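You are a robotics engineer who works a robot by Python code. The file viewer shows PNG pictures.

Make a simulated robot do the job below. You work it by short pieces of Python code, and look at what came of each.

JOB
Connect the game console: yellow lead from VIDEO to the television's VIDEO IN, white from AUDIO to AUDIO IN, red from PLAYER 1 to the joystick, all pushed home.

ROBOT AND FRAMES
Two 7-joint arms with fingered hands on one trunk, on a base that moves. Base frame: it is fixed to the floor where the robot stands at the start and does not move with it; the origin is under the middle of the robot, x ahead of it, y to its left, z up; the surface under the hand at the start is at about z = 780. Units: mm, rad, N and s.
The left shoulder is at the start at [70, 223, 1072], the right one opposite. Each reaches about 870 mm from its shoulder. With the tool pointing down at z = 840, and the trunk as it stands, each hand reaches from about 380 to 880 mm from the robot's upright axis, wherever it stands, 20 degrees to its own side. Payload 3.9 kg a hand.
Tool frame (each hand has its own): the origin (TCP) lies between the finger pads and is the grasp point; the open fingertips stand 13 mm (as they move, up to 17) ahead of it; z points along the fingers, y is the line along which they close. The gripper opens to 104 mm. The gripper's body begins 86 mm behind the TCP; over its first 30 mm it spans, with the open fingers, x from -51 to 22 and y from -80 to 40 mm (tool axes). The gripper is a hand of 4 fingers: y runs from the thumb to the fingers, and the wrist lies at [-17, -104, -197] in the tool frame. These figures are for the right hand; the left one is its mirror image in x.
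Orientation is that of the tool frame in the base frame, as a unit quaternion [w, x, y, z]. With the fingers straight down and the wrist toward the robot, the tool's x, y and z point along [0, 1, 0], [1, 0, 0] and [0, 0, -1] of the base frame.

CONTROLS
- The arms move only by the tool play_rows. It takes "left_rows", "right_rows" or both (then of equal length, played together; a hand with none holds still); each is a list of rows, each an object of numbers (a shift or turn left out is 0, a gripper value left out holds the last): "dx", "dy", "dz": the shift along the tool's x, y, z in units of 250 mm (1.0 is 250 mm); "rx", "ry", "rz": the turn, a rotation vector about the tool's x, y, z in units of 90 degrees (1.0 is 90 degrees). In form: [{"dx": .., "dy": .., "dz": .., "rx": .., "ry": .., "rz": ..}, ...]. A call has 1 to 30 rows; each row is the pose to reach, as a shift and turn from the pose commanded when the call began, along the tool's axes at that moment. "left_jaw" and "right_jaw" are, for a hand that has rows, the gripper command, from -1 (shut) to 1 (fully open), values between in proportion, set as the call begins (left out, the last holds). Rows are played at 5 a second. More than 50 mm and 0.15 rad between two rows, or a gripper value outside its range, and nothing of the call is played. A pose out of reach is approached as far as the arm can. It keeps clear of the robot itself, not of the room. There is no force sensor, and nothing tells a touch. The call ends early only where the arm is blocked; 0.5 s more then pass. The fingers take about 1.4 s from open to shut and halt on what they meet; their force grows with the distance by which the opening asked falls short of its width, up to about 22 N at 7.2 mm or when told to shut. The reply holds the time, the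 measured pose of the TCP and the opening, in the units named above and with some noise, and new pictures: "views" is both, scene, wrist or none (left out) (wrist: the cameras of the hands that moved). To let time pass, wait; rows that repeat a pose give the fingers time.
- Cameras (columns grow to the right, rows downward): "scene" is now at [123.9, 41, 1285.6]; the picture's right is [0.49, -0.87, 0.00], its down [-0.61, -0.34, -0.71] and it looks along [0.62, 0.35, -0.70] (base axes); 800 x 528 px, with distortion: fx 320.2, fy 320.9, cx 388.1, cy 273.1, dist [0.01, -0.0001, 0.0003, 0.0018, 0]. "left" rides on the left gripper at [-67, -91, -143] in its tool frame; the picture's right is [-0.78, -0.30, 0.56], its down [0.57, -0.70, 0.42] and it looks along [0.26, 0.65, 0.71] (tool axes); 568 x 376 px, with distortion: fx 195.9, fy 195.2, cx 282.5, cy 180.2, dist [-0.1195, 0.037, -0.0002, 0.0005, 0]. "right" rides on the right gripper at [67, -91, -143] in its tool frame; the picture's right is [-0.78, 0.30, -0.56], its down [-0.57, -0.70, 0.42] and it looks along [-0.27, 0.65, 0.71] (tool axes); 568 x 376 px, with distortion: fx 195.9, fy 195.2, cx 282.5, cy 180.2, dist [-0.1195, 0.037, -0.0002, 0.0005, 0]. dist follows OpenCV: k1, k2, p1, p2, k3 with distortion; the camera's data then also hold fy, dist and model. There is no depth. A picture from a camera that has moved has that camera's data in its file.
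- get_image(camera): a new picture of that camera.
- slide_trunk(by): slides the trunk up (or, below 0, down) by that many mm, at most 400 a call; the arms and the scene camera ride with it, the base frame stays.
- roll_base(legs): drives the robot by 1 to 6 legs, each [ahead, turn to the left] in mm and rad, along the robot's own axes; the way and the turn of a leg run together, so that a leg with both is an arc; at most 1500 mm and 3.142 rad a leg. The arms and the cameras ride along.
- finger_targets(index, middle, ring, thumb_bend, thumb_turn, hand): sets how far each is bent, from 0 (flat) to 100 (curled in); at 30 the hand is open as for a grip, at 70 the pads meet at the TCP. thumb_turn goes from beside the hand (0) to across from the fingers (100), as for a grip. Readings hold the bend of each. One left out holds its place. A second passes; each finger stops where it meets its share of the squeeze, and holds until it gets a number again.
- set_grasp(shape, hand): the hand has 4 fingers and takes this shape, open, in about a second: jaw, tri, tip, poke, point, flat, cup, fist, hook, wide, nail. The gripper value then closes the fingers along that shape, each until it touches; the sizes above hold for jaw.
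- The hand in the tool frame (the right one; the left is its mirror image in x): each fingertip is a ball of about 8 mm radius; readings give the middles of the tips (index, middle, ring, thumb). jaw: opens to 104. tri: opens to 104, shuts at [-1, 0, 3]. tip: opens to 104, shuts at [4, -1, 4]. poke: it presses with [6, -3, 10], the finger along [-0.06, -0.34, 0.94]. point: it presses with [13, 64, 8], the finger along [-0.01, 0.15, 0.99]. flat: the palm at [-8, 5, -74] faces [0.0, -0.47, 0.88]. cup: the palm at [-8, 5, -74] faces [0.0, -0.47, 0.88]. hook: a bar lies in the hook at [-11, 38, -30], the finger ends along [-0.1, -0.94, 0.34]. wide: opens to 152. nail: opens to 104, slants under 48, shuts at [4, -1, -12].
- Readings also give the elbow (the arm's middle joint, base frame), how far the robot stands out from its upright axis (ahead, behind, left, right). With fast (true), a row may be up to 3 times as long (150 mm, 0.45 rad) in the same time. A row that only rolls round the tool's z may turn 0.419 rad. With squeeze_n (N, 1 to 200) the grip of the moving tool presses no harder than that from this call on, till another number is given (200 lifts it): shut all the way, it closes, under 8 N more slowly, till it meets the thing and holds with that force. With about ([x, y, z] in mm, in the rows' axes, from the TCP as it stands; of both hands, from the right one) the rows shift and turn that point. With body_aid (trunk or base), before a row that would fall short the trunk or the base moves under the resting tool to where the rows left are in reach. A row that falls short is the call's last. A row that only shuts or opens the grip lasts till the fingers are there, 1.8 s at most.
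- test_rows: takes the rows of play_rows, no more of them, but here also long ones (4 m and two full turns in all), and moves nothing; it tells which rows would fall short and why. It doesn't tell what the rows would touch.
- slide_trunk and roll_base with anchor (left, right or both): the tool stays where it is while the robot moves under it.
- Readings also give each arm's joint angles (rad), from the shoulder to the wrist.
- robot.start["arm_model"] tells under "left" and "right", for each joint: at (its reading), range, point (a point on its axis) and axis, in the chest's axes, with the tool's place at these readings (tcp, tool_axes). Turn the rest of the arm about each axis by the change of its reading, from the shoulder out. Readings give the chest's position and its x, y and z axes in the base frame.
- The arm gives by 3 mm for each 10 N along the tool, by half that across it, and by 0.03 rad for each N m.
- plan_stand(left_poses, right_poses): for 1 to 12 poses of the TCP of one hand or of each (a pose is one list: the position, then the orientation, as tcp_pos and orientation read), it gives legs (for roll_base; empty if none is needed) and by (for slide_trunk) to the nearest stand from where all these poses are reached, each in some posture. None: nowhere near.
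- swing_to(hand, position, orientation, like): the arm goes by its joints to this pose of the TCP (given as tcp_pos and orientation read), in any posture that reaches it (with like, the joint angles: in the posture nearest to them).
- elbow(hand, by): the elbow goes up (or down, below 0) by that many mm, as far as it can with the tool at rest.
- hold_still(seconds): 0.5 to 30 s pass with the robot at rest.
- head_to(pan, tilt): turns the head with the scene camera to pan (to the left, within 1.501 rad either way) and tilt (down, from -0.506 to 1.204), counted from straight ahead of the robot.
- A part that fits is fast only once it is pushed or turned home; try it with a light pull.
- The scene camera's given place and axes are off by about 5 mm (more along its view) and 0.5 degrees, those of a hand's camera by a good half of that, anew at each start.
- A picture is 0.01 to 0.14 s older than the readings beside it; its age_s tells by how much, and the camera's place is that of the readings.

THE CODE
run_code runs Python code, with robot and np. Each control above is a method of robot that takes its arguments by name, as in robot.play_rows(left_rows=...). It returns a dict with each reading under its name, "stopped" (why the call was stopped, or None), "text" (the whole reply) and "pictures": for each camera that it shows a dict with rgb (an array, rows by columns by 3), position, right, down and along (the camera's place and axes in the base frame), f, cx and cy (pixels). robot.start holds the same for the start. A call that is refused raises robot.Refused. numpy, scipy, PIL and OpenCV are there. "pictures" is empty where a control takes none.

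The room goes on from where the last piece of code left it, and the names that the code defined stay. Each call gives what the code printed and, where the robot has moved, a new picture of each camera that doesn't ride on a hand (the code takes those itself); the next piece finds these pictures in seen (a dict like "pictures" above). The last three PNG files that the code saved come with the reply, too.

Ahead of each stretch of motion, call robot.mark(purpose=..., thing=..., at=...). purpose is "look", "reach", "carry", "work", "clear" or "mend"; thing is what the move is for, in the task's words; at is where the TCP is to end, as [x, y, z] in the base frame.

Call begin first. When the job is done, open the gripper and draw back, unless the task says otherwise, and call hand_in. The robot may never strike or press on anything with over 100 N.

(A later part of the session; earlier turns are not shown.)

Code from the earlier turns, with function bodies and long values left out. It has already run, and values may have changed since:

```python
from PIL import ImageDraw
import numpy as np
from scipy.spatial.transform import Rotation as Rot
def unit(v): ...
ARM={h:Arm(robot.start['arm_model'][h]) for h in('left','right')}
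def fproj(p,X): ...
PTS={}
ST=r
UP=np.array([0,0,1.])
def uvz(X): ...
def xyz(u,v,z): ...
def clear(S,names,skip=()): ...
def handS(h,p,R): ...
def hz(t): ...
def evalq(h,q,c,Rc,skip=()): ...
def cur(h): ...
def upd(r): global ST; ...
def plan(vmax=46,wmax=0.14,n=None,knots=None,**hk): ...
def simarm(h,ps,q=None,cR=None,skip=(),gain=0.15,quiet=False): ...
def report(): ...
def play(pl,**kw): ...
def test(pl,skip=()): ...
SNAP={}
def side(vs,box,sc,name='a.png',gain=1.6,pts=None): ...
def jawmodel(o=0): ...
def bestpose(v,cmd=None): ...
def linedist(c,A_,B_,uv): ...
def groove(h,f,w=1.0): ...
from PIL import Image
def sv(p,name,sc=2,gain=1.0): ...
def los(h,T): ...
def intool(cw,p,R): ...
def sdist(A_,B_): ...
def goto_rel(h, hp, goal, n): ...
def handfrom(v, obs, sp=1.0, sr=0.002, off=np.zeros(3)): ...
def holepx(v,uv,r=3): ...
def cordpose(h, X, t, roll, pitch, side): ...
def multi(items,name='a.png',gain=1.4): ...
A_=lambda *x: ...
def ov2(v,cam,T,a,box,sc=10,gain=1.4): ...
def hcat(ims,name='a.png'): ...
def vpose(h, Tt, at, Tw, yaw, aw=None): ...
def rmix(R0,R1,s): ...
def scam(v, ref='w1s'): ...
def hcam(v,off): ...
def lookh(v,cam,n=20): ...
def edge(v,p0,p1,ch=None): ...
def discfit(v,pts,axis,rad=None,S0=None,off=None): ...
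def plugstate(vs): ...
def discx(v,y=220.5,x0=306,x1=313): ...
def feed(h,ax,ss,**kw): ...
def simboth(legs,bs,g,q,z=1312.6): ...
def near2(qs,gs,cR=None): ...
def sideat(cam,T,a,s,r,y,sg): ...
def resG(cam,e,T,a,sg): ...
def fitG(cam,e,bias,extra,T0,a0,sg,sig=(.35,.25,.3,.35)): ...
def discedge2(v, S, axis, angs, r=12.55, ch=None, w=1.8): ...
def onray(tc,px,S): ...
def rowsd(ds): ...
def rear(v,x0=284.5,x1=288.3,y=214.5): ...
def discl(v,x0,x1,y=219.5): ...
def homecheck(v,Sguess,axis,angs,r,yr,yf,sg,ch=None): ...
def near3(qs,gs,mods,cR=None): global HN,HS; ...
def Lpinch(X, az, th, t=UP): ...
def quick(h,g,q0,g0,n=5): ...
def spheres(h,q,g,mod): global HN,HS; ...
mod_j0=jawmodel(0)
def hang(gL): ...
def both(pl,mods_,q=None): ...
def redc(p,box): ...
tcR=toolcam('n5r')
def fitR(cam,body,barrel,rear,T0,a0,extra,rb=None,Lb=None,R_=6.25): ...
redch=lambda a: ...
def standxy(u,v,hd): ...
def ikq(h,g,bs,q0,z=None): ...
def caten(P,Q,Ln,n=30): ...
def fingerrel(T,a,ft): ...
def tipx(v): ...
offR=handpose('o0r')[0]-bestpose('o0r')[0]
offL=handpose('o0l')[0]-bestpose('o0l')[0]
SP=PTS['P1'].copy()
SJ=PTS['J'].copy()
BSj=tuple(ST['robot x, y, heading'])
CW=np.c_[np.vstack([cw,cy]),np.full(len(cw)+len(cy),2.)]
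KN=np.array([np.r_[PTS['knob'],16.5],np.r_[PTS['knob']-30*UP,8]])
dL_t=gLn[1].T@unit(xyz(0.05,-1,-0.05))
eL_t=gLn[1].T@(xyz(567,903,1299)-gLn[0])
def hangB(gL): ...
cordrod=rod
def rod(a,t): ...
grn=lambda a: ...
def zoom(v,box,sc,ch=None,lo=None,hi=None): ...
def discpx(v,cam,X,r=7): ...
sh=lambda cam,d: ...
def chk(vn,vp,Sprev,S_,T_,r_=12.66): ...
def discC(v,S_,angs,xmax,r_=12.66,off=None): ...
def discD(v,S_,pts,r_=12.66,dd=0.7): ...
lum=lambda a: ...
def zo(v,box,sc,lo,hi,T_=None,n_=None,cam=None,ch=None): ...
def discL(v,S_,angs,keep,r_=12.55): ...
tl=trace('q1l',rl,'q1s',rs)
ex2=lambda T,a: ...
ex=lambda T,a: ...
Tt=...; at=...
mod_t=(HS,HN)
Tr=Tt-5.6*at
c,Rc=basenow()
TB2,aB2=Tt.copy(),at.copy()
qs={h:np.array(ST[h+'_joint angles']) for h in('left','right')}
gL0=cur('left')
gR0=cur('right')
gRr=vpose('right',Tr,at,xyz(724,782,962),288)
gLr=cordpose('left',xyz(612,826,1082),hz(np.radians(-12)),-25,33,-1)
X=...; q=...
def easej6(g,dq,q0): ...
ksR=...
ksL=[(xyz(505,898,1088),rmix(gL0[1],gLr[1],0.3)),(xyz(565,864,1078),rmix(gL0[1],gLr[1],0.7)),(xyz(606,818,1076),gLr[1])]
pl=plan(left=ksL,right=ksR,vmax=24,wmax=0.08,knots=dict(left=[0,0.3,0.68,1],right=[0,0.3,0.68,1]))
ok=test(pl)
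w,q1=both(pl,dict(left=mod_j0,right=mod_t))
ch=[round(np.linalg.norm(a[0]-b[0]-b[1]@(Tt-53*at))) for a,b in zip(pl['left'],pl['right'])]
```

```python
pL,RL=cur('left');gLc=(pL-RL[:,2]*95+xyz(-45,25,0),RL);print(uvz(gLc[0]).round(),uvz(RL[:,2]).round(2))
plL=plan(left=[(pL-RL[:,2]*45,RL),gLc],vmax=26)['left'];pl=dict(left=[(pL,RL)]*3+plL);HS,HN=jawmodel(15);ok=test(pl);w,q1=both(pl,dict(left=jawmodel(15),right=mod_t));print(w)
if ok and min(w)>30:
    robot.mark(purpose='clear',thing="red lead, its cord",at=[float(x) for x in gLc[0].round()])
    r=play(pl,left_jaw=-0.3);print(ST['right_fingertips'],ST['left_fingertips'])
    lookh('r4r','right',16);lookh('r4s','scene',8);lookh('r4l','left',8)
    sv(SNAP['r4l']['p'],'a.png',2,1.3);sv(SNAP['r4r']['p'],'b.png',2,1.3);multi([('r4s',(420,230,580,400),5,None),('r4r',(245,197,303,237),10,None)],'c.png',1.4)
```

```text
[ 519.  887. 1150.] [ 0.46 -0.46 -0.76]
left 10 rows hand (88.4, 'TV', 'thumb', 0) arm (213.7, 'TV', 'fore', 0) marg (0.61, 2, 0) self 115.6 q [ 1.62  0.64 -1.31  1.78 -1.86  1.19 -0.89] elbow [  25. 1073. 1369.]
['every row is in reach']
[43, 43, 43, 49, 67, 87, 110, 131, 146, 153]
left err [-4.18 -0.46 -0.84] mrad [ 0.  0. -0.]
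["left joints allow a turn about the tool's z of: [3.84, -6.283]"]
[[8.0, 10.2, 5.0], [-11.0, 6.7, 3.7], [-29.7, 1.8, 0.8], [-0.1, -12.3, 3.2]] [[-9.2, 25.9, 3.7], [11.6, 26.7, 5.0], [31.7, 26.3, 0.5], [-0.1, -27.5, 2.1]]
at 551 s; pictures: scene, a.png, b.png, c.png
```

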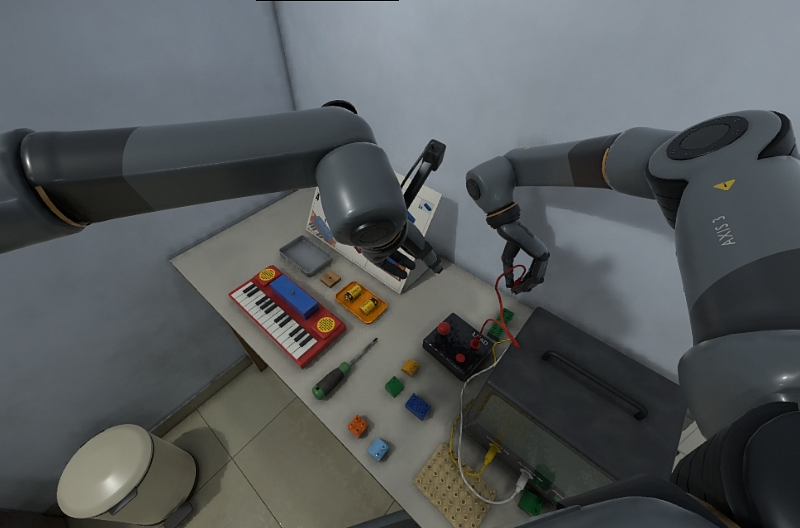

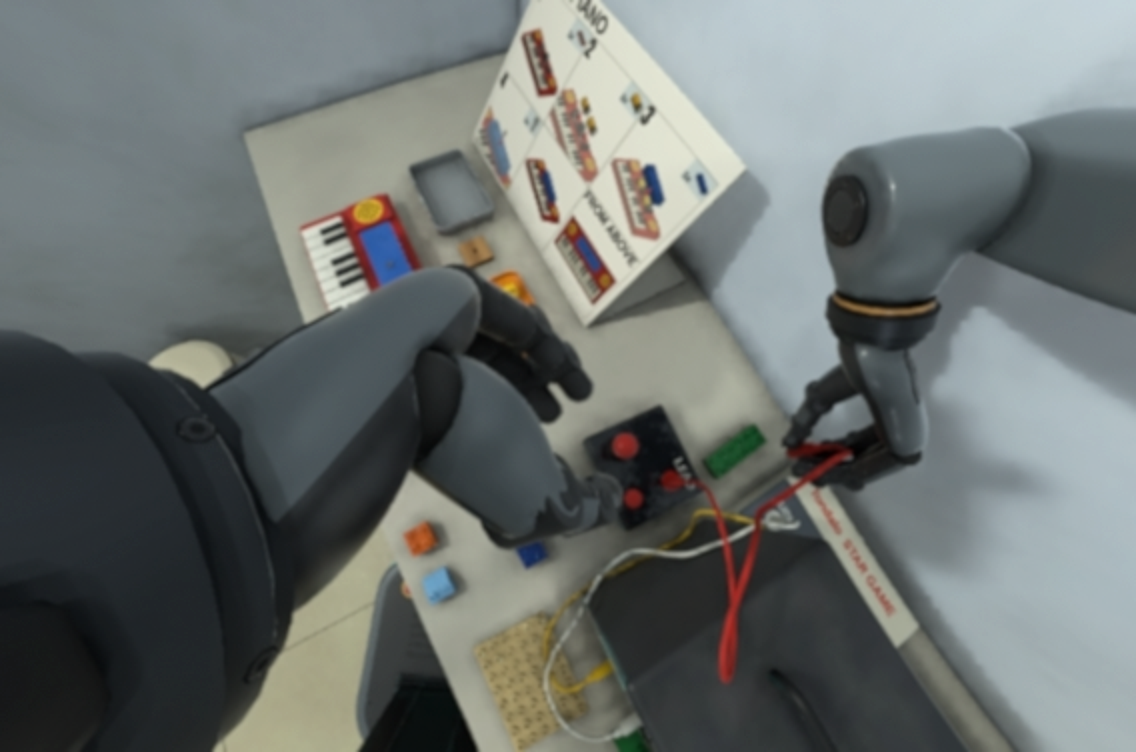

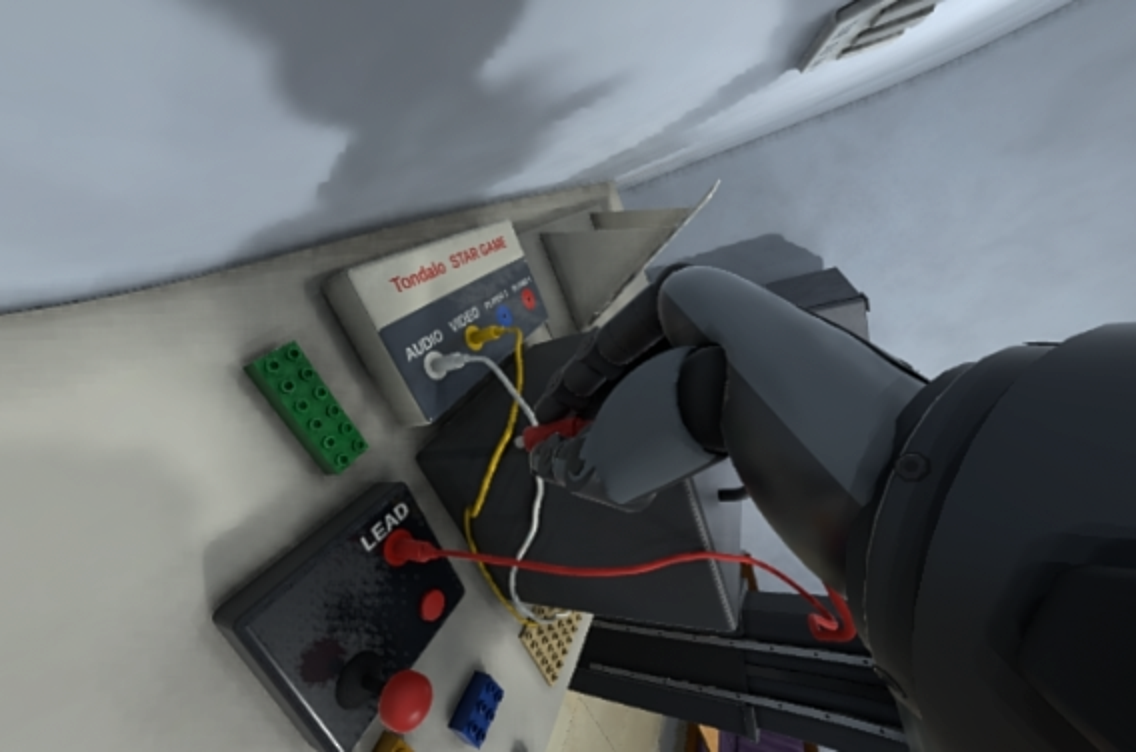

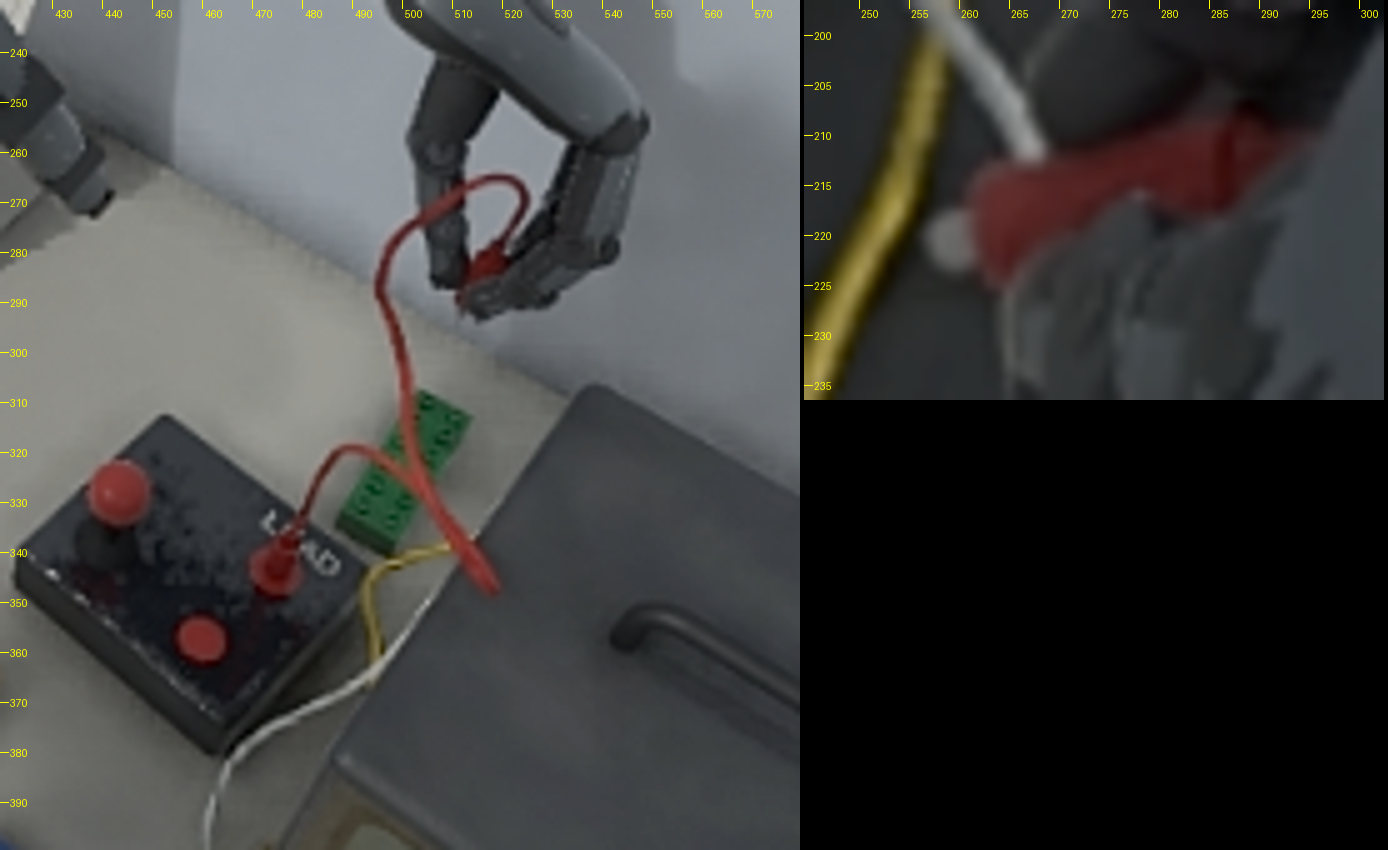

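```python
lookh('r4r','right',40);lookh('r4s','scene',30);lookh('r4l','left',30);v='r4r';ft=np.array(ST['right_fingertips']);bp=bestpose(v)
cR_=hcam(v,offR);obs=[]
for n in('P1','P2'): uv=fproj(cR_,PTS[n]);print(n,uv.round(1),holepx(v,uv,2).round(1),discpx(v,cR_,PTS[n],6).round(1) if n=='P1' else '')
hp=(bp[0]+offR,bp[1]);cLr=intool(sh(hcam('r4l',offL),A_(0.3,-0.6)),*hp);cSr=intool(sh(scam('r4s','o0s'),A_(0.5,0.25)),*hp)
E={}
E['tip']=edge(v,(253.5,220.3),(259,220.3),lum);E['btop']=edge(v,(259.6,215),(259.6,220),lum);E['bbot']=edge(v,(259.6,220.5),(259.6,225.5),lum)
E['front']=edge(v,(259,215),(264.5,215),redch);E['front2']=edge(v,(259.5,224),(264.5,224),redch);E['top265']=edge(v,(264.3,210.5),(264.3,215),redch);E['top283']=edge(v,(283.3,207),(283.3,212),redch);E['top288']=edge(v,(287.5,205.5),(287.5,211),redch)
print({k:E[k].round(2).tolist() for k in E});print(lum(SNAP[v]['f'])[209:218,283:291].round(0))
def fing(v,cam,T,a,box,sc,g=1.6):
    im=Image.fromarray(ov2(v,cam,T,a,box,sc,g));d_=ImageDraw.Draw(im)
    for X,r_ in zip(ft,(8,8,8,9)):
        uv=(fproj(cam,X)-box[:2]+.5)*sc;rr_=r_*cam['f']/((X-cam['position'])@cam['along'])*sc;d_.ellipse([uv[0]-rr_,uv[1]-rr_,uv[0]+rr_,uv[1]+rr_],outline=(0,255,255))
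    return np.array(im)
gr=groove('right',ft);ex=lambda T,a:np.r_[gr(T,a)[:3],(sideat(tcR,T,a,42.5,6.25,213.5,-1)-286.0)/0.5]
Tt,at=fitR(tcR,[E[k] for k in E if k[:3] in('top','bot','fro')],[E['tip'],E['btop'],E['bbot']],[],TB2,aB2,ex,rb=2.66,Lb=8.26);fingerrel(Tt,at,ft)
hcat([fing('r4l',cLr,Tt,at,(385,210,425,245),20),fing('r4s',cSr,Tt,at,(500,268,535,303),20)]);Image.fromarray(zo(v,(250,203,300,230),26,5,55,Tt,at)).save('b.png')
```

```text
P1 [264.  149.7] [264.5 148.5] [263.7 149. ]
P2 [251.8 158.1] [252.  157.6] 
{'tip': [253.7, 220.3], 'btop': [259.6, 217.53], 'bbot': [259.6, 223.45], 'front': [261.75, 215.0], 'front2': [262.32, 224.0], 'top265': [264.3, 213.06], 'top283': [283.3, 209.05], 'top288': [287.5, 208.13]}
[[23. 25. 25. 23. 14. 12. 14. 10.]
 [24. 25. 25. 17. 12. 16. 17. 15.]
 [24. 26. 24. 14. 11. 21. 21. 18.]
 [23. 24. 22. 14. 11. 18. 17. 16.]
 [21. 21. 20. 13. 13. 16. 16. 17.]
 [22. 22. 20. 14. 13. 17. 19. 22.]
 [22. 22. 21. 15. 13. 17. 23. 28.]
 [20. 18. 19. 14. 12. 18. 27. 28.]
 [18. 17. 17. 13. 15. 24. 28. 28.]]
[13.52 -5.95 29.27] [ 0.47 -0.22  0.85] th 61.1 rb 2.66 Lb 8.26 res [-4.8 -3.1 -0.1 -0.   0.2  4.9  1.2  0.5  0.8 -1.5  0.2  4.2  0.   0. ] sd [ 0.4  0.6  0.9  1.   1.   3.  10. ]
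index s 26.9 n -6.9 m 10.4 d 12.5
mid s 36.2 n 9.1 m 4.7 d 10.3
ring s 46.4 n 24.1 m -2.6 d 24.3
thumb s 27.3 n -0.7 m -12.7 d 12.7
at 551 s; pictures: a.png, b.png
```

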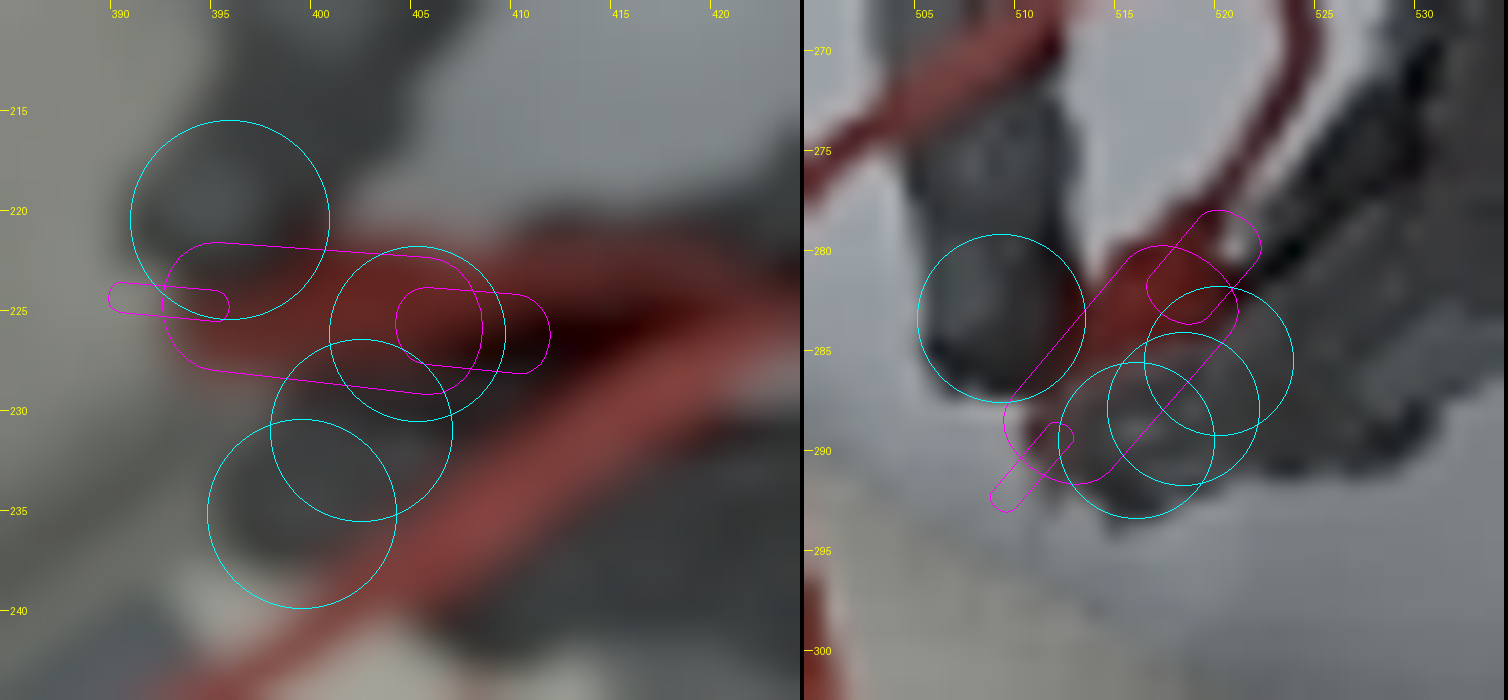

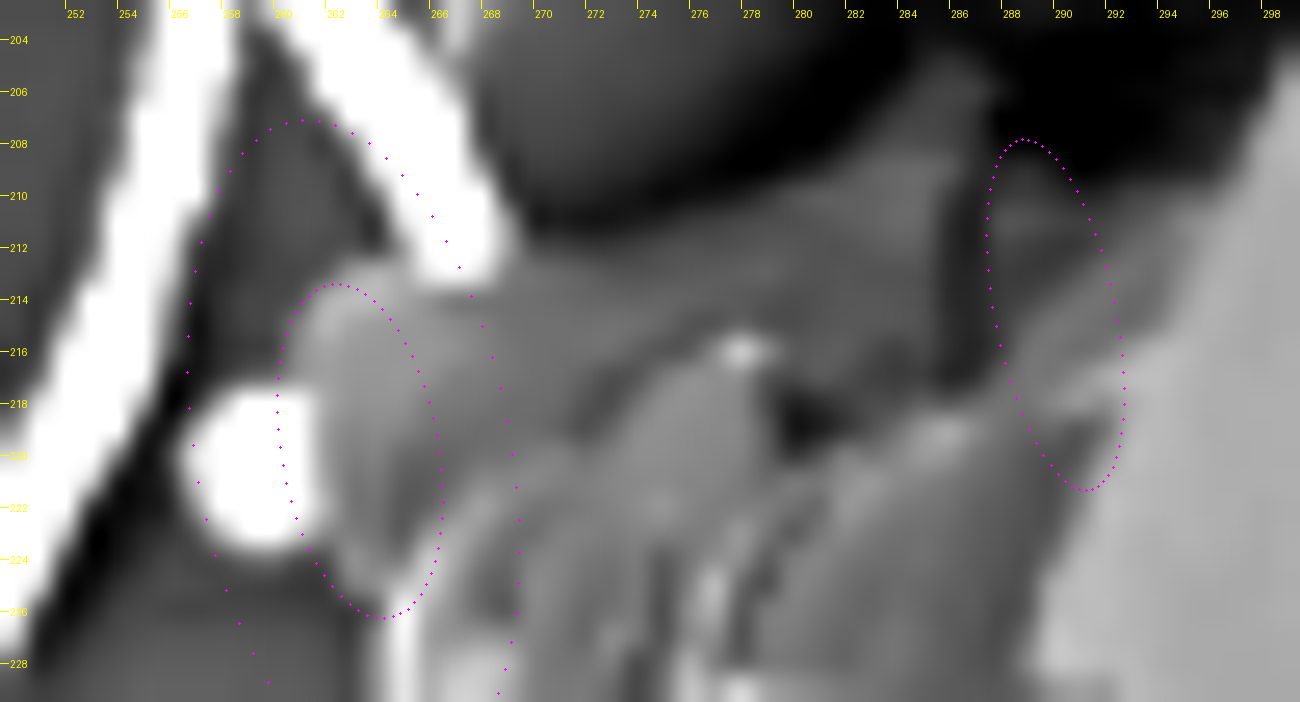

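```python
E['tip']=edge(v,(255.6,220.3),(259.5,220.3),lum);E['front3']=edge(v,(259.6,220),(264,220),lum);print(E['tip'],E['front3'])
ex=lambda T,a:np.r_[gr(T,a)[:3],(sideat(tcR,T,a,42.3,6.25,213.5,-1)-285.5)/0.5,(fproj(cSr,T-7*a)-[511.6,291.4])/0.7,(fproj(cSr,T-53*a)-[519.3,278.3])/0.8,(fproj(cSr,T-42*a)-[517.0,281.8])/0.8,linedist(cLr,T,T-40*a,A_(396,226))/0.8,linedist(cLr,T,T-40*a,A_(405,224.6))/0.8]
Tt,at=fitR(tcR,[E[k] for k in E if k[:3] in('top','bot','fro')],[E['tip'],E['btop'],E['bbot']],[],TB2,aB2,ex,rb=2.7,Lb=8.26);fingerrel(Tt,at,ft)
hcat([fing('r4l',cLr,Tt,at,(385,210,425,245),20),fing('r4s',cSr,Tt,at,(500,268,535,303),20)]);Image.fromarray(zo(v,(250,203,300,230),26,5,55,Tt,at)).save('b.png')
Tr=Tt-5.7*at;HS,HN=mod_t
for yaw in range(280,304,4):
    g=vpose('right',Tr,at,SP-10*UP,yaw);L_=g[1]@los('right',Tr);gp=(g[0]+19*UP-20*L_,g[1]);q,e=ikq('right',g,BSj,[0.95,1.42,-1.92,1.15,-1.5,1.36,-1.1]);S=handS('right',*g)
    print(yaw,clear(S,HN,('cons',)),clear(handS('right',*gp),HN,('cons',)),clear(S,HN,('cons','wall')),'cords',round(sdist(S,CW)),q.round(2),e['arm'],e['marg'])
```

```text
[256.9 220.3] [261.23 220.  ]
[10.23 -2.54 31.02] [ 0.35 -0.1   0.93] th 69.1 rb 2.7 Lb 8.26 res [-0.3  1.2  0.2  0.   0.1 -0.9 -0.3  1.1  0.8  0.8 -0.5  0.1  0.4  0.4  1.   0.2 -0.9  0.7 -0.8  0.   0.3  0.   0. ] sd [ 0.3  0.4  0.6  0.7  0.7  3.  10. ]
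index s 26.2 n -7.2 m 10.3 d 12.5
mid s 33.8 n 10.1 m 6.0 d 11.7
ring s 42.7 n 26.5 m 0.2 d 26.5
thumb s 28.6 n -0.3 m -12.6 d 12.6
280 (8.6, 'wall', 'cam') (-1.0, 'wall', 'cam') (35.4, 'TV', 'ring') cords 54 [ 0.92  1.43 -1.93  1.2  -1.48  1.34 -0.92] (42.6, 'TV', 'fore') 0.64
284 (17.7, 'wall', 'cam') (9.0, 'wall', 'cam') (36.2, 'TV', 'ring') cords 52 [ 0.94  1.44 -1.94  1.24 -1.53  1.33 -0.92] (35.9, 'TV', 'fore') 0.63
288 (27.3, 'wall', 'cam') (19.5, 'wall', 'cam') (33.0, 'TV', 'wrist') cords 51 [ 0.96  1.44 -1.95  1.28 -1.59  1.31 -0.93] (29.2, 'TV', 'fore') 0.62
292 (23.6, 'TV', 'wrist') (30.5, 'wall', 'cam') (23.6, 'TV', 'wrist') cords 50 [ 0.97  1.45 -1.96  1.32 -1.64  1.29 -0.93] (22.8, 'TV', 'fore') 0.61
296 (14.2, 'TV', 'wrist') (27.3, 'TV', 'wrist') (14.2, 'TV', 'wrist') cords 49 [ 0.98  1.46 -1.97  1.35 -1.7   1.28 -0.94] (16.1, 'TV', 'fore') 0.59
300 (4.8, 'TV', 'wrist') (18.1, 'TV', 'wrist') (4.8, 'TV', 'wrist') cords 49 [ 1.    1.47 -1.98  1.39 -1.75  1.26 -0.94] (6.7, 'TV', 'fore') 0.58
at 551 s; pictures: a.png, b.png
```

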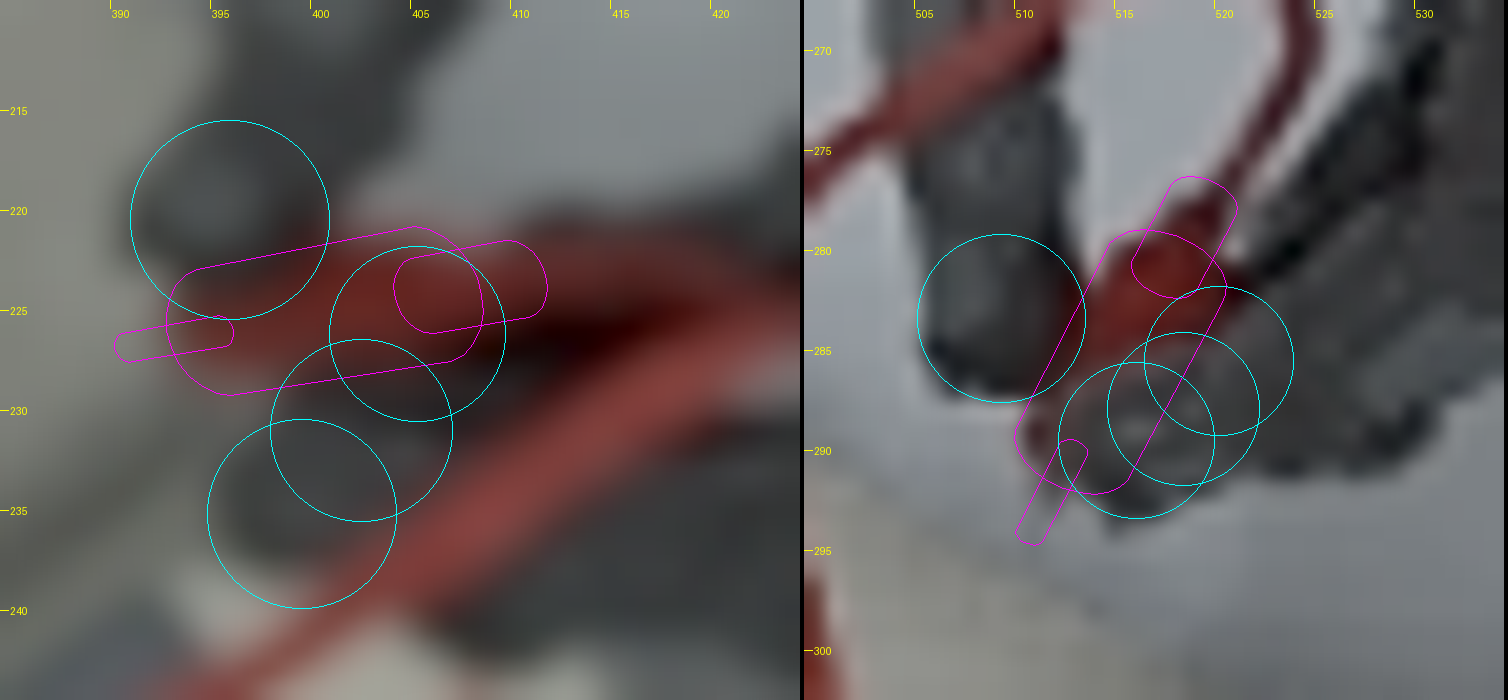

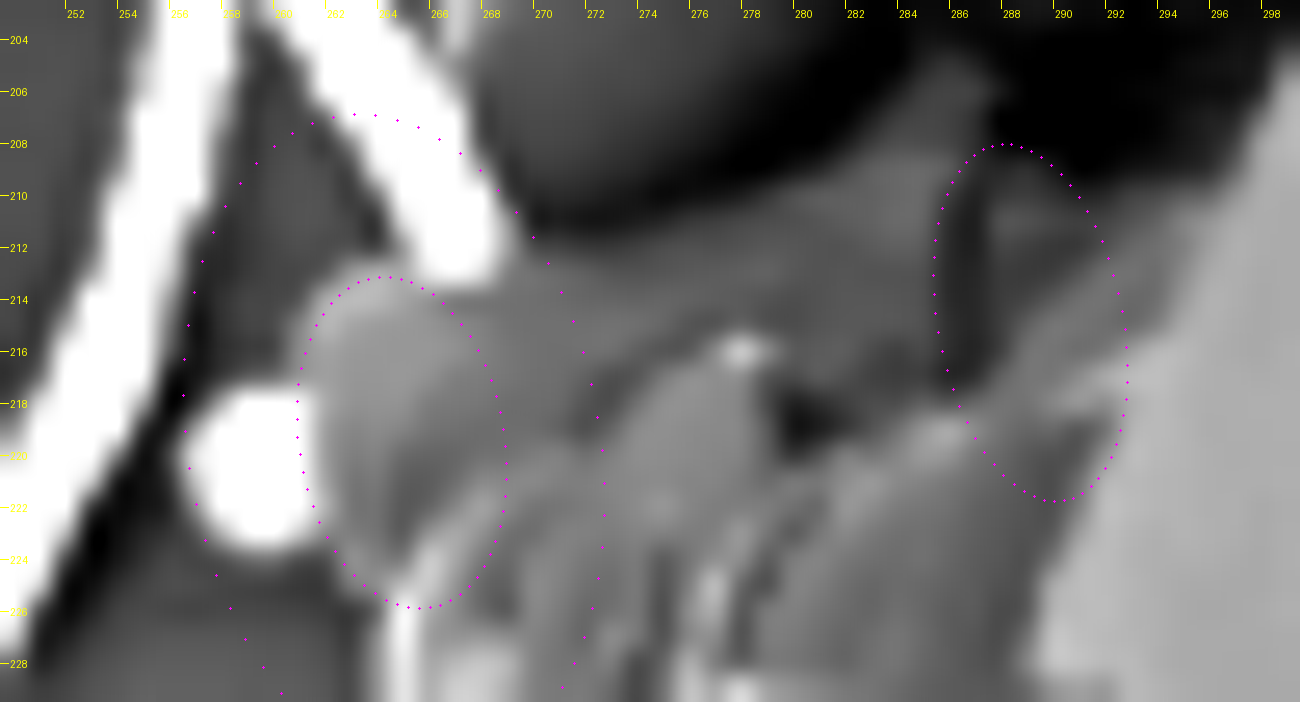

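```python
TB3,aB3=Tt.copy(),at.copy();HS,HN=mod_t
gI=vpose('right',Tr,at,SP-offR,290);LOS=gI[1]@los('right',Tr);g1=(gI[0]-16*LOS+9*UP,gI[1]);p0,R0=cur('right');print(uvz(g1[0]).round())
Rm=vpose('right',Tr,at,SP,293)[1]
ks=[(xyz(741,712,975),Rm),(xyz(748,625,958),Rm),(xyz(750,545,925),Rm),g1]
pl=plan(right=ks,vmax=24,wmax=0.06);ok=test(pl,skip=('cons',));w,q1=both(pl,dict(left=jawmodel(15),right=mod_t));print(min(w));HS,HN=mod_t
tipS=lambda x:np.array([np.r_[x[0]+x[1]@(Tt-s*at),6] for s in(8,20,35)])
cl_=[(clear(handS('right',*x),HN,('cons',))[0],round(sdist(CW,np.vstack([handS('right',*x),tipS(x)])))) for x in pl['right']];print(cl_)
if ok and min(x[0] for x in cl_)>20 and min(x[1] for x in cl_)>12:
    robot.mark(purpose='carry',thing="red lead to the console's PLAYER 1",at=[float(x) for x in g1[0].round()])
    r=play(pl);report();print(ST['right_fingertips'])
    lookh('s0r','right',40);lookh('s0s','scene',6);lookh('s0l','left',6)
    multi([('s0r',(222,197,300,245),16,fproj(hcam('s0r',offR),SP[None]))],'a.png',1.6);sv(SNAP['s0r']['p'],'b.png',2,1.4);sv(SNAP['s0l']['p'],'c.png',2,1.2)
```

```text
[751. 515. 868.]
right 18 rows hand (27.4, 'TV', 'ring', 2) arm (40.0, 'TV', 'fore', 17) marg (0.22, 6, 0) self 187.5 q [ 1.25  1.46 -2.27  1.36 -1.5   1.28 -0.94] elbow [ 605.  561. 1339.]
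['every row is in reach']
159
[(37.8, 77), (32.9, 72), (27.4, 66), (29.9, 56), (33.0, 47), (35.3, 42), (37.1, 40), (38.5, 38), (38.5, 35), (37.8, 37), (37.3, 49), (37.0, 55), (36.5, 59), (34.7, 61), (32.2, 59), (30.0, 58), (28.4, 57), (27.6, 57)]
right err [-1.39  0.01 -1.31] mrad [-0.6  -4.23  4.39]
["right joints allow a turn about the tool's z of: [4.189, -1.396]"]
left [ 444.8  923.6 1148.8] w 38.3 q [ 1.61  0.64 -1.31  1.79 -1.85  1.18 -0.88] elbow [24.0, 1073.2, 1372.4] arm (317.7, 'TV', 'fore') hand (193.0, 'TV', 'thumb')
right [708.2 571.4 866.8] w 1.3 q [ 1.22  1.47 -2.21  1.37 -1.54  1.29 -0.93] elbow [605.0, 555.0, 1336.8] arm (36.9, 'TV', 'fore') hand (30.1, 'wall', 'cam')
t 555.1 chest [80.6, 613.2, 1308.7] [80.0, 612.7, 1.057]
[[8.0, 10.2, 5.0], [-11.0, 6.7, 3.7], [-29.7, 1.8, 0.8], [-0.1, -12.3, 3.2]]
at 555 s; pictures: scene, a.png, b.png, c.png
```

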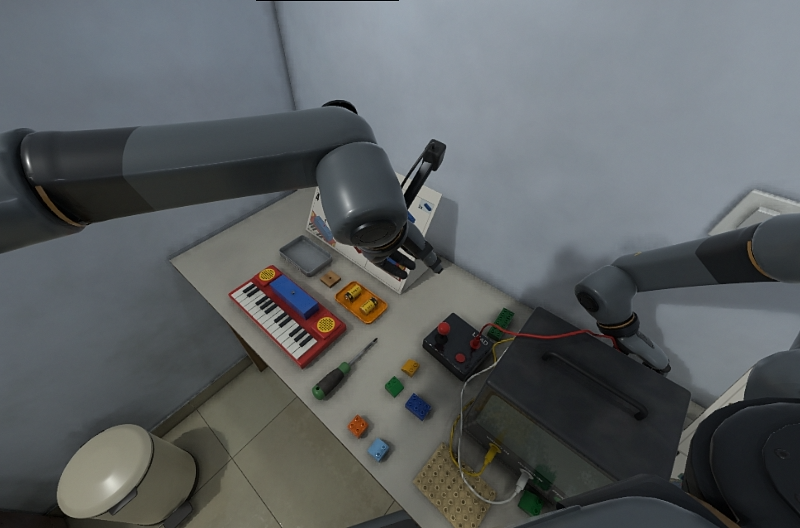

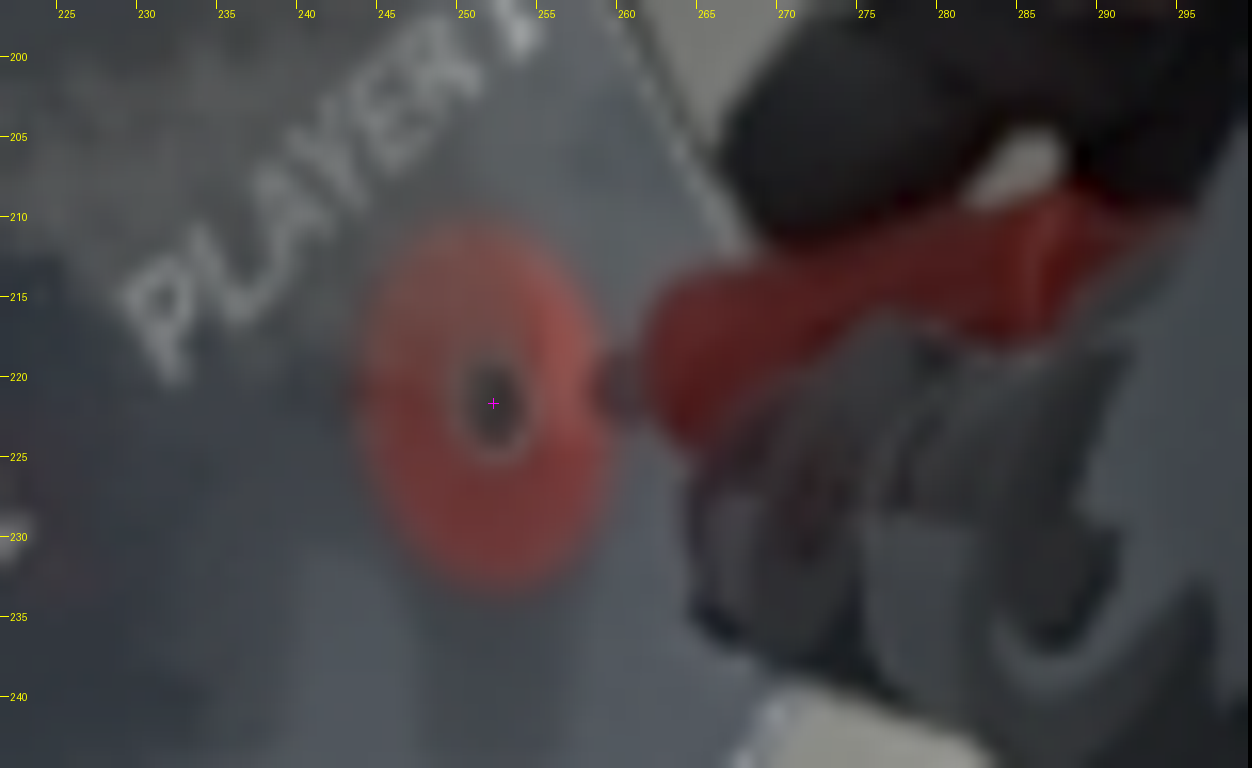

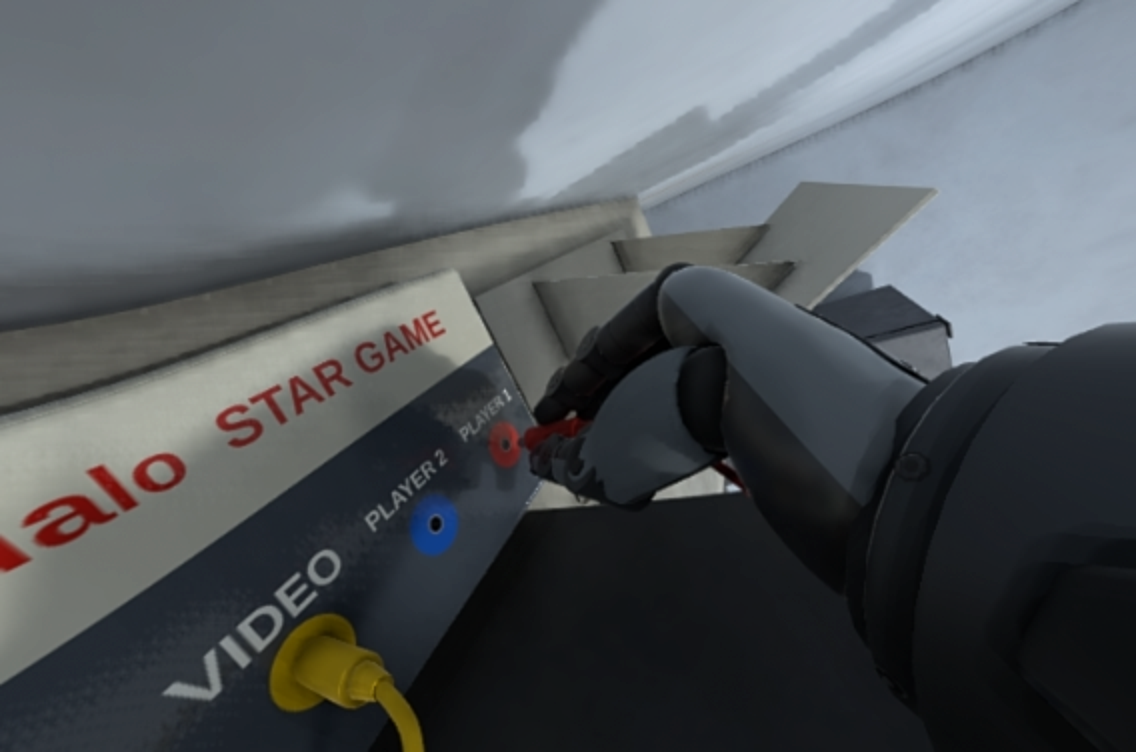

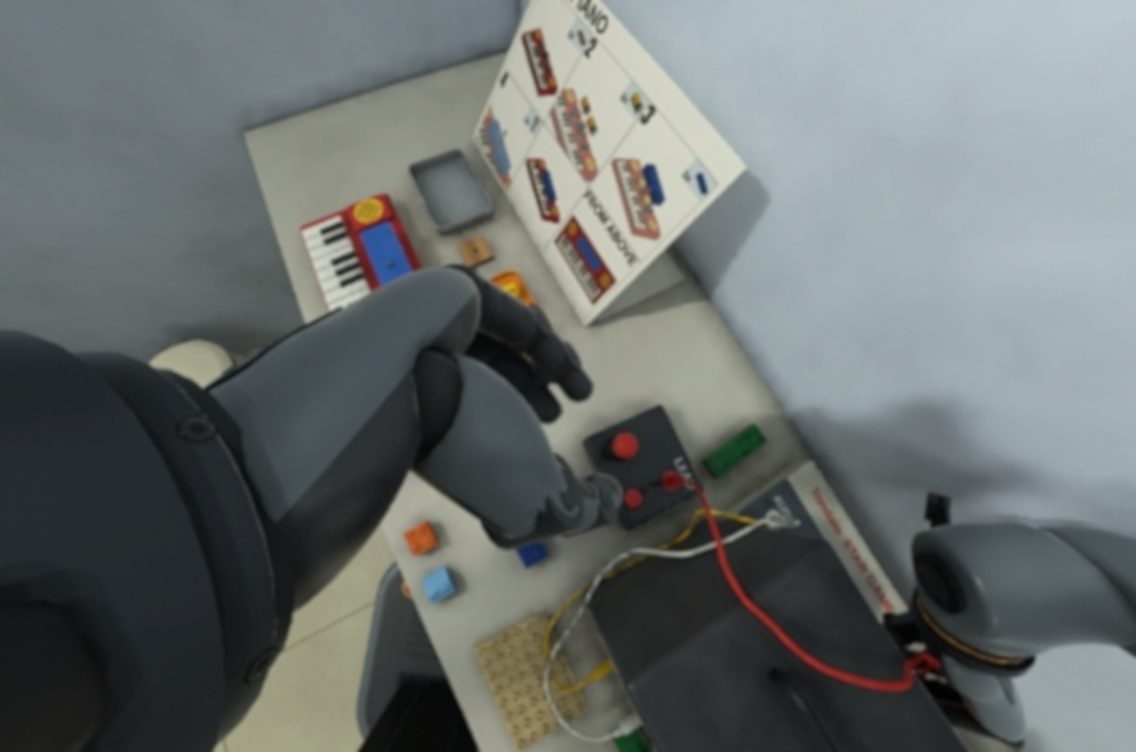

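```python
v='s0r';cR_=hcam(v,offR);ft=np.array(ST['right_fingertips'])
h1=holepx(v,fproj(cR_,SP),3);h2=holepx(v,fproj(cR_,PTS['P2']),4);print(h1,fproj(cR_,SP),h2,fproj(cR_,PTS['P2']))
hp=handfrom(v,[(SP,h1,0.25),(PTS['P2'],h2,0.5)],off=offR);print('socket in tool',hp[1].T@(SP-hp[0]))
Sg=onray(tcR,h1,hp[1].T@(SP-hp[0]));ed=discedge2(v,Sg,-UP,np.r_[np.arange(40,325,10)],12.66,redch);discfit(v,ed,-UP,None,SP,offR);Sd=discfit(v,ed,-UP,12.7,SP,offR)
E={}
E['tip']=edge(v,(256.5,220.7),(260,220.7),lum);E['btop']=edge(v,(260.3,216),(260.3,220.5),lum);E['bbot']=edge(v,(260.3,221.5),(260.3,225.5),lum)
E['front']=edge(v,(259.5,215.5),(264.5,215.5),lum);E['front2']=edge(v,(260.5,224),(264.5,224),lum);E['top265']=edge(v,(264.8,210.5),(264.8,215),lum);E['top283']=edge(v,(283.3,207.5),(283.3,212),lum);E['top288']=edge(v,(287.5,205.5),(287.5,211),redch)
print({k:E[k].round(2).tolist() for k in E});print(lum(SNAP[v]['f'])[209:218,283:291].round(0))
P29=TB3-29*aB3;ex=lambda T,a:np.r_[(T-29*a-P29)/0.4,(a-aB3)/0.04,(sideat(tcR,T,a,42.3,6.25,213.5,-1)-285.2)/0.6]
Tt,at=fitR(tcR,[E[k] for k in E if k[:3] in('top','bot','fro')],[E['tip'],E['btop'],E['bbot']],[],TB3,aB3,ex,rb=2.7,Lb=8.26);fingerrel(Tt,at,ft)
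Image.fromarray(zo(v,(242,203,298,236),26,5,75,Tt,at)).save('b.png')
```

```text
[252.49 221.89] [252.34 221.74] [217.45 261.89] [216.89 261.13]
handfrom [ 0.3 -0.1 -0.2] [-0.2 -0.1 -0.5] res [ 0.3  0.4 -0.6 -0.8]
socket in tool [ 7.32  3.08 45.21]
s0r centre [ 7.76  3.28 45.37] readings [ 7.63  3.27 45.34] r 12.48 rms 0.11 px [252.24 221.67]
s0r centre [ 6.73  4.97 48.71] readings [ 7.63  3.27 45.34] r 12.7 rms 0.12 px [252.24 221.67]
{'tip': [258.14, 220.7], 'btop': [260.3, 218.38], 'bbot': [260.3, 223.23], 'front': [262.28, 215.5], 'front2': [263.27, 224.0], 'top265': [264.8, 213.54], 'top283': [283.3, 209.44], 'top288': [287.5, 208.4]}
[[45. 43. 32. 25. 21. 18. 11.  6.]
 [22. 19. 17. 20. 26. 21. 14. 13.]
 [17. 17. 18. 23. 26. 19. 16. 16.]
 [17. 16. 18. 24. 21. 15. 13. 13.]
 [15. 15. 18. 24. 15. 13. 13. 14.]
 [15. 14. 18. 23. 14. 13. 16. 19.]
 [16. 15. 18. 21. 14. 15. 22. 23.]
 [14. 14. 16. 19. 15. 18. 23. 22.]
 [11. 11. 14. 17. 15. 21. 22. 23.]]
[ 8.51 -1.51 31.5 ] [ 0.31 -0.06  0.95] th 71.8 rb 2.7 Lb 8.26 res [ 0.4 -0.3 -0.4 -0.4  0.1 -0.4 -1.6 -1.6 -1.1 -0.1 -0.1 -1.1  0.9  0.5  0.1  0.   0. ] sd [ 0.3  0.3  0.4  0.7  0.7  3.  10. ]
index s 26.0 n -7.8 m 10.2 d 12.8
mid s 32.9 n 9.9 m 6.3 d 11.7
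ring s 41.2 n 26.7 m 0.9 d 26.7
thumb s 28.9 n -0.6 m -12.5 d 12.5
at 555 s; pictures: b.png
```

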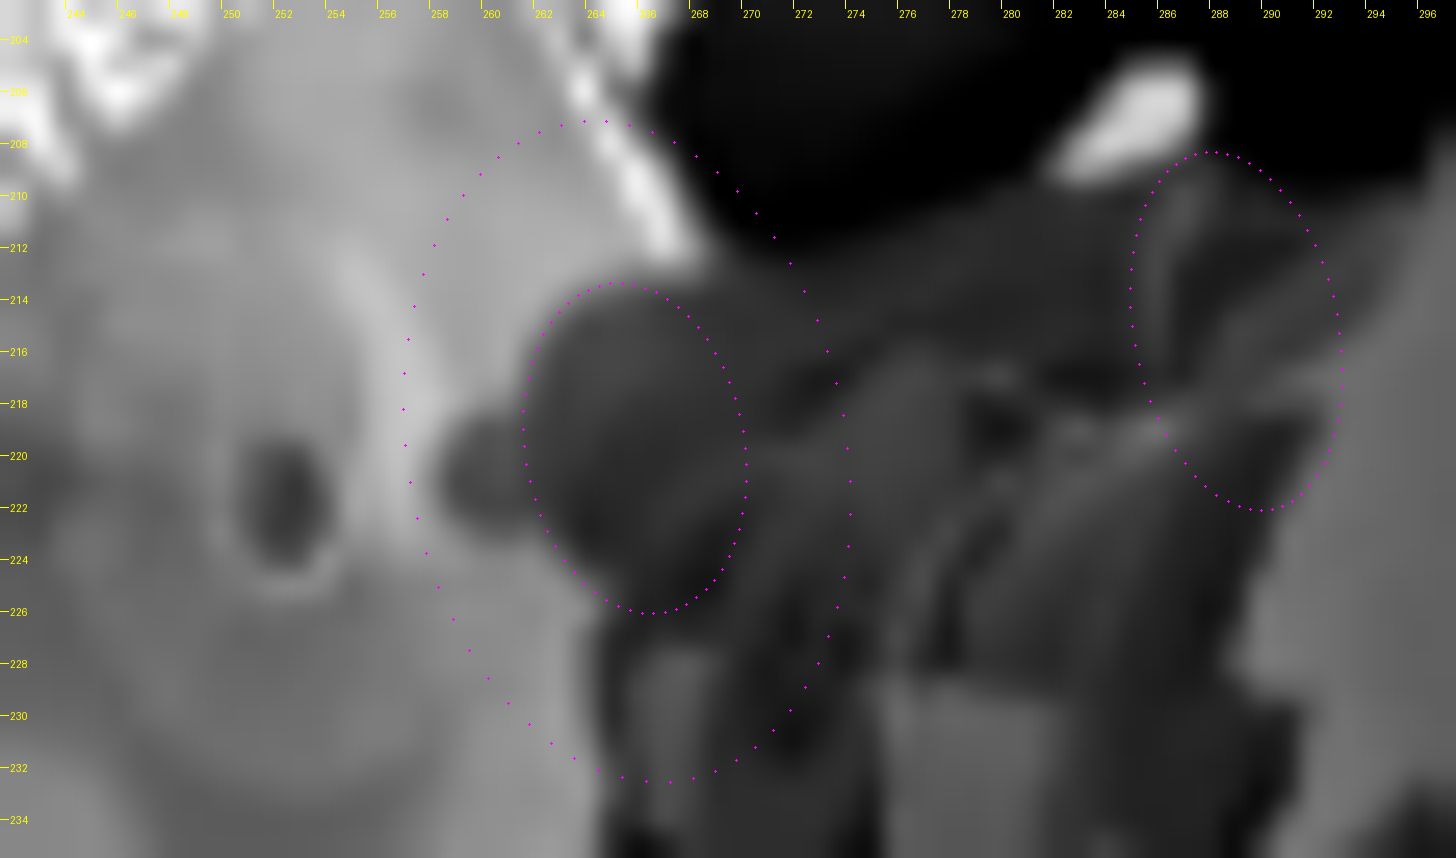

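```python
at=unit(at+A_(0.008,-0.005,0));Tt=Tt+A_(0.2,-0.1,0);TB4,aB4=Tt.copy(),at.copy();Tr=Tt-5.7*at;HS,HN=mod_t
for yaw in (285,287,289):
    g=vpose('right',Tr,at,SP-12*UP,yaw);q,e=ikq('right',g,BSj,ST['right_joint angles']);print(yaw,clear(handS('right',*g),HN,('cons','wall')),clear(handS('right',*g),HN,('cons','TV','card')),e['arm'])
gI=vpose('right',Tr,at,SP,287);LOS=gI[1]@los('right',Tr);g2=(gI[0]-5*LOS+0.8*UP,gI[1]);print(np.degrees(Rot.from_matrix(hp[1].T@g2[1]).as_rotvec()).round(1),uvz(g2[0]-hp[0]))
r=goto_rel('right',hp,g2,5);print(r['stopped'],ST['right_fingertips']);report()
lookh('s1r','right',50);bp=bestpose('s1r');Sg=bp[1].T@(SP-bp[0]-offR-A_(0.3,-0.1,-0.2));print(Sg-Tr,fproj(tcR,Sg),fproj(tcR,Tr))
ed=discedge2('s1r',Sg,-UP,np.r_[np.arange(90,282,8)],12.5,redch,2.5);ed=ed[ed[:,0]<263];S1,n1=discD('s1r',SP,ed,12.5,0)
ed=discedge2('s1r',S1,-UP,np.r_[np.arange(80,282,8)],12.5,redch,2.0);ed=ed[ed[:,0]<263];S1,n1=discD('s1r',SP,ed,12.5,0);print(S1-Tr)
side(['s0r','s1r'],(245,205,296,238),17,'a.png',1.5,pts=[None,np.vstack([ed,fproj(tcR,S1)])]);Image.fromarray(zo('s1r',(246,205,296,236),26,5,60,Tt,at)).save('b.png')
```

```text
285 (34.4, 'TV', 'wrist') (23.5, 'wall', 'cam') (33.5, 'TV', 'fore')
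287 (30.1, 'TV', 'wrist') (28.2, 'wall', 'cam') (30.6, 'TV', 'fore')
289 (25.7, 'TV', 'wrist') (32.9, 'wall', 'cam') (27.6, 'TV', 'fore')
[2.9 1.8 2.4] [ -2.45  -5.99 -13.23]
None [[7.8, 8.7, 4.4], [-11.0, 6.7, 3.7], [-29.7, 1.8, 0.8], [-1.2, -12.4, 3.0]]
left [ 444.6  923.2 1149. ] w 38.3 q [ 1.61  0.64 -1.31  1.79 -1.85  1.18 -0.88] elbow [24.0, 1073.2, 1372.4] arm (318.3, 'TV', 'fore') hand (192.9, 'TV', 'thumb')
right [705.8 564.5 856.7] w 0.0 q [ 1.17  1.49 -2.2   1.36 -1.5   1.23 -0.91] elbow [601.1, 550.1, 1333.8] arm (38.2, 'TV', 'fore') hand (24.1, 'cons', 'thumb')
t 556.6 chest [81.3, 612.9, 1309.5] [80.0, 612.7, 1.057]
[0.08 1.95 7.27] [257.04 221.13] [259.74 220.87]
s1r centre [ 6.15  0.77 33.2 ] [257.79 221.42] r 12.44 res [-0.7 -0.4 -0.1  0.1  0.3  0.8  0.9  0.4 -0.5 -0.8 -0.6 -0.2  0.5  0.4  0.5 -0.1 -0.1 -0.5 -0.4 -0.2 -0.2 -0.   0.1  0.5]
s1r centre [ 6.17  0.79 33.19] [257.79 221.4 ] r 12.43 res [-0.6 -0.6 -0.2 -0.   0.1  0.2  0.4  0.8  0.7  0.3 -0.6 -0.8 -0.4  0.1  0.4  0.3 -0.1  0.  -0.5 -0.4 -0.2 -0.3 -0.   0.1  0.5  0.3]
[-0.73  2.04  7.08]
at 562 s; pictures: scene, a.png, b.png
```

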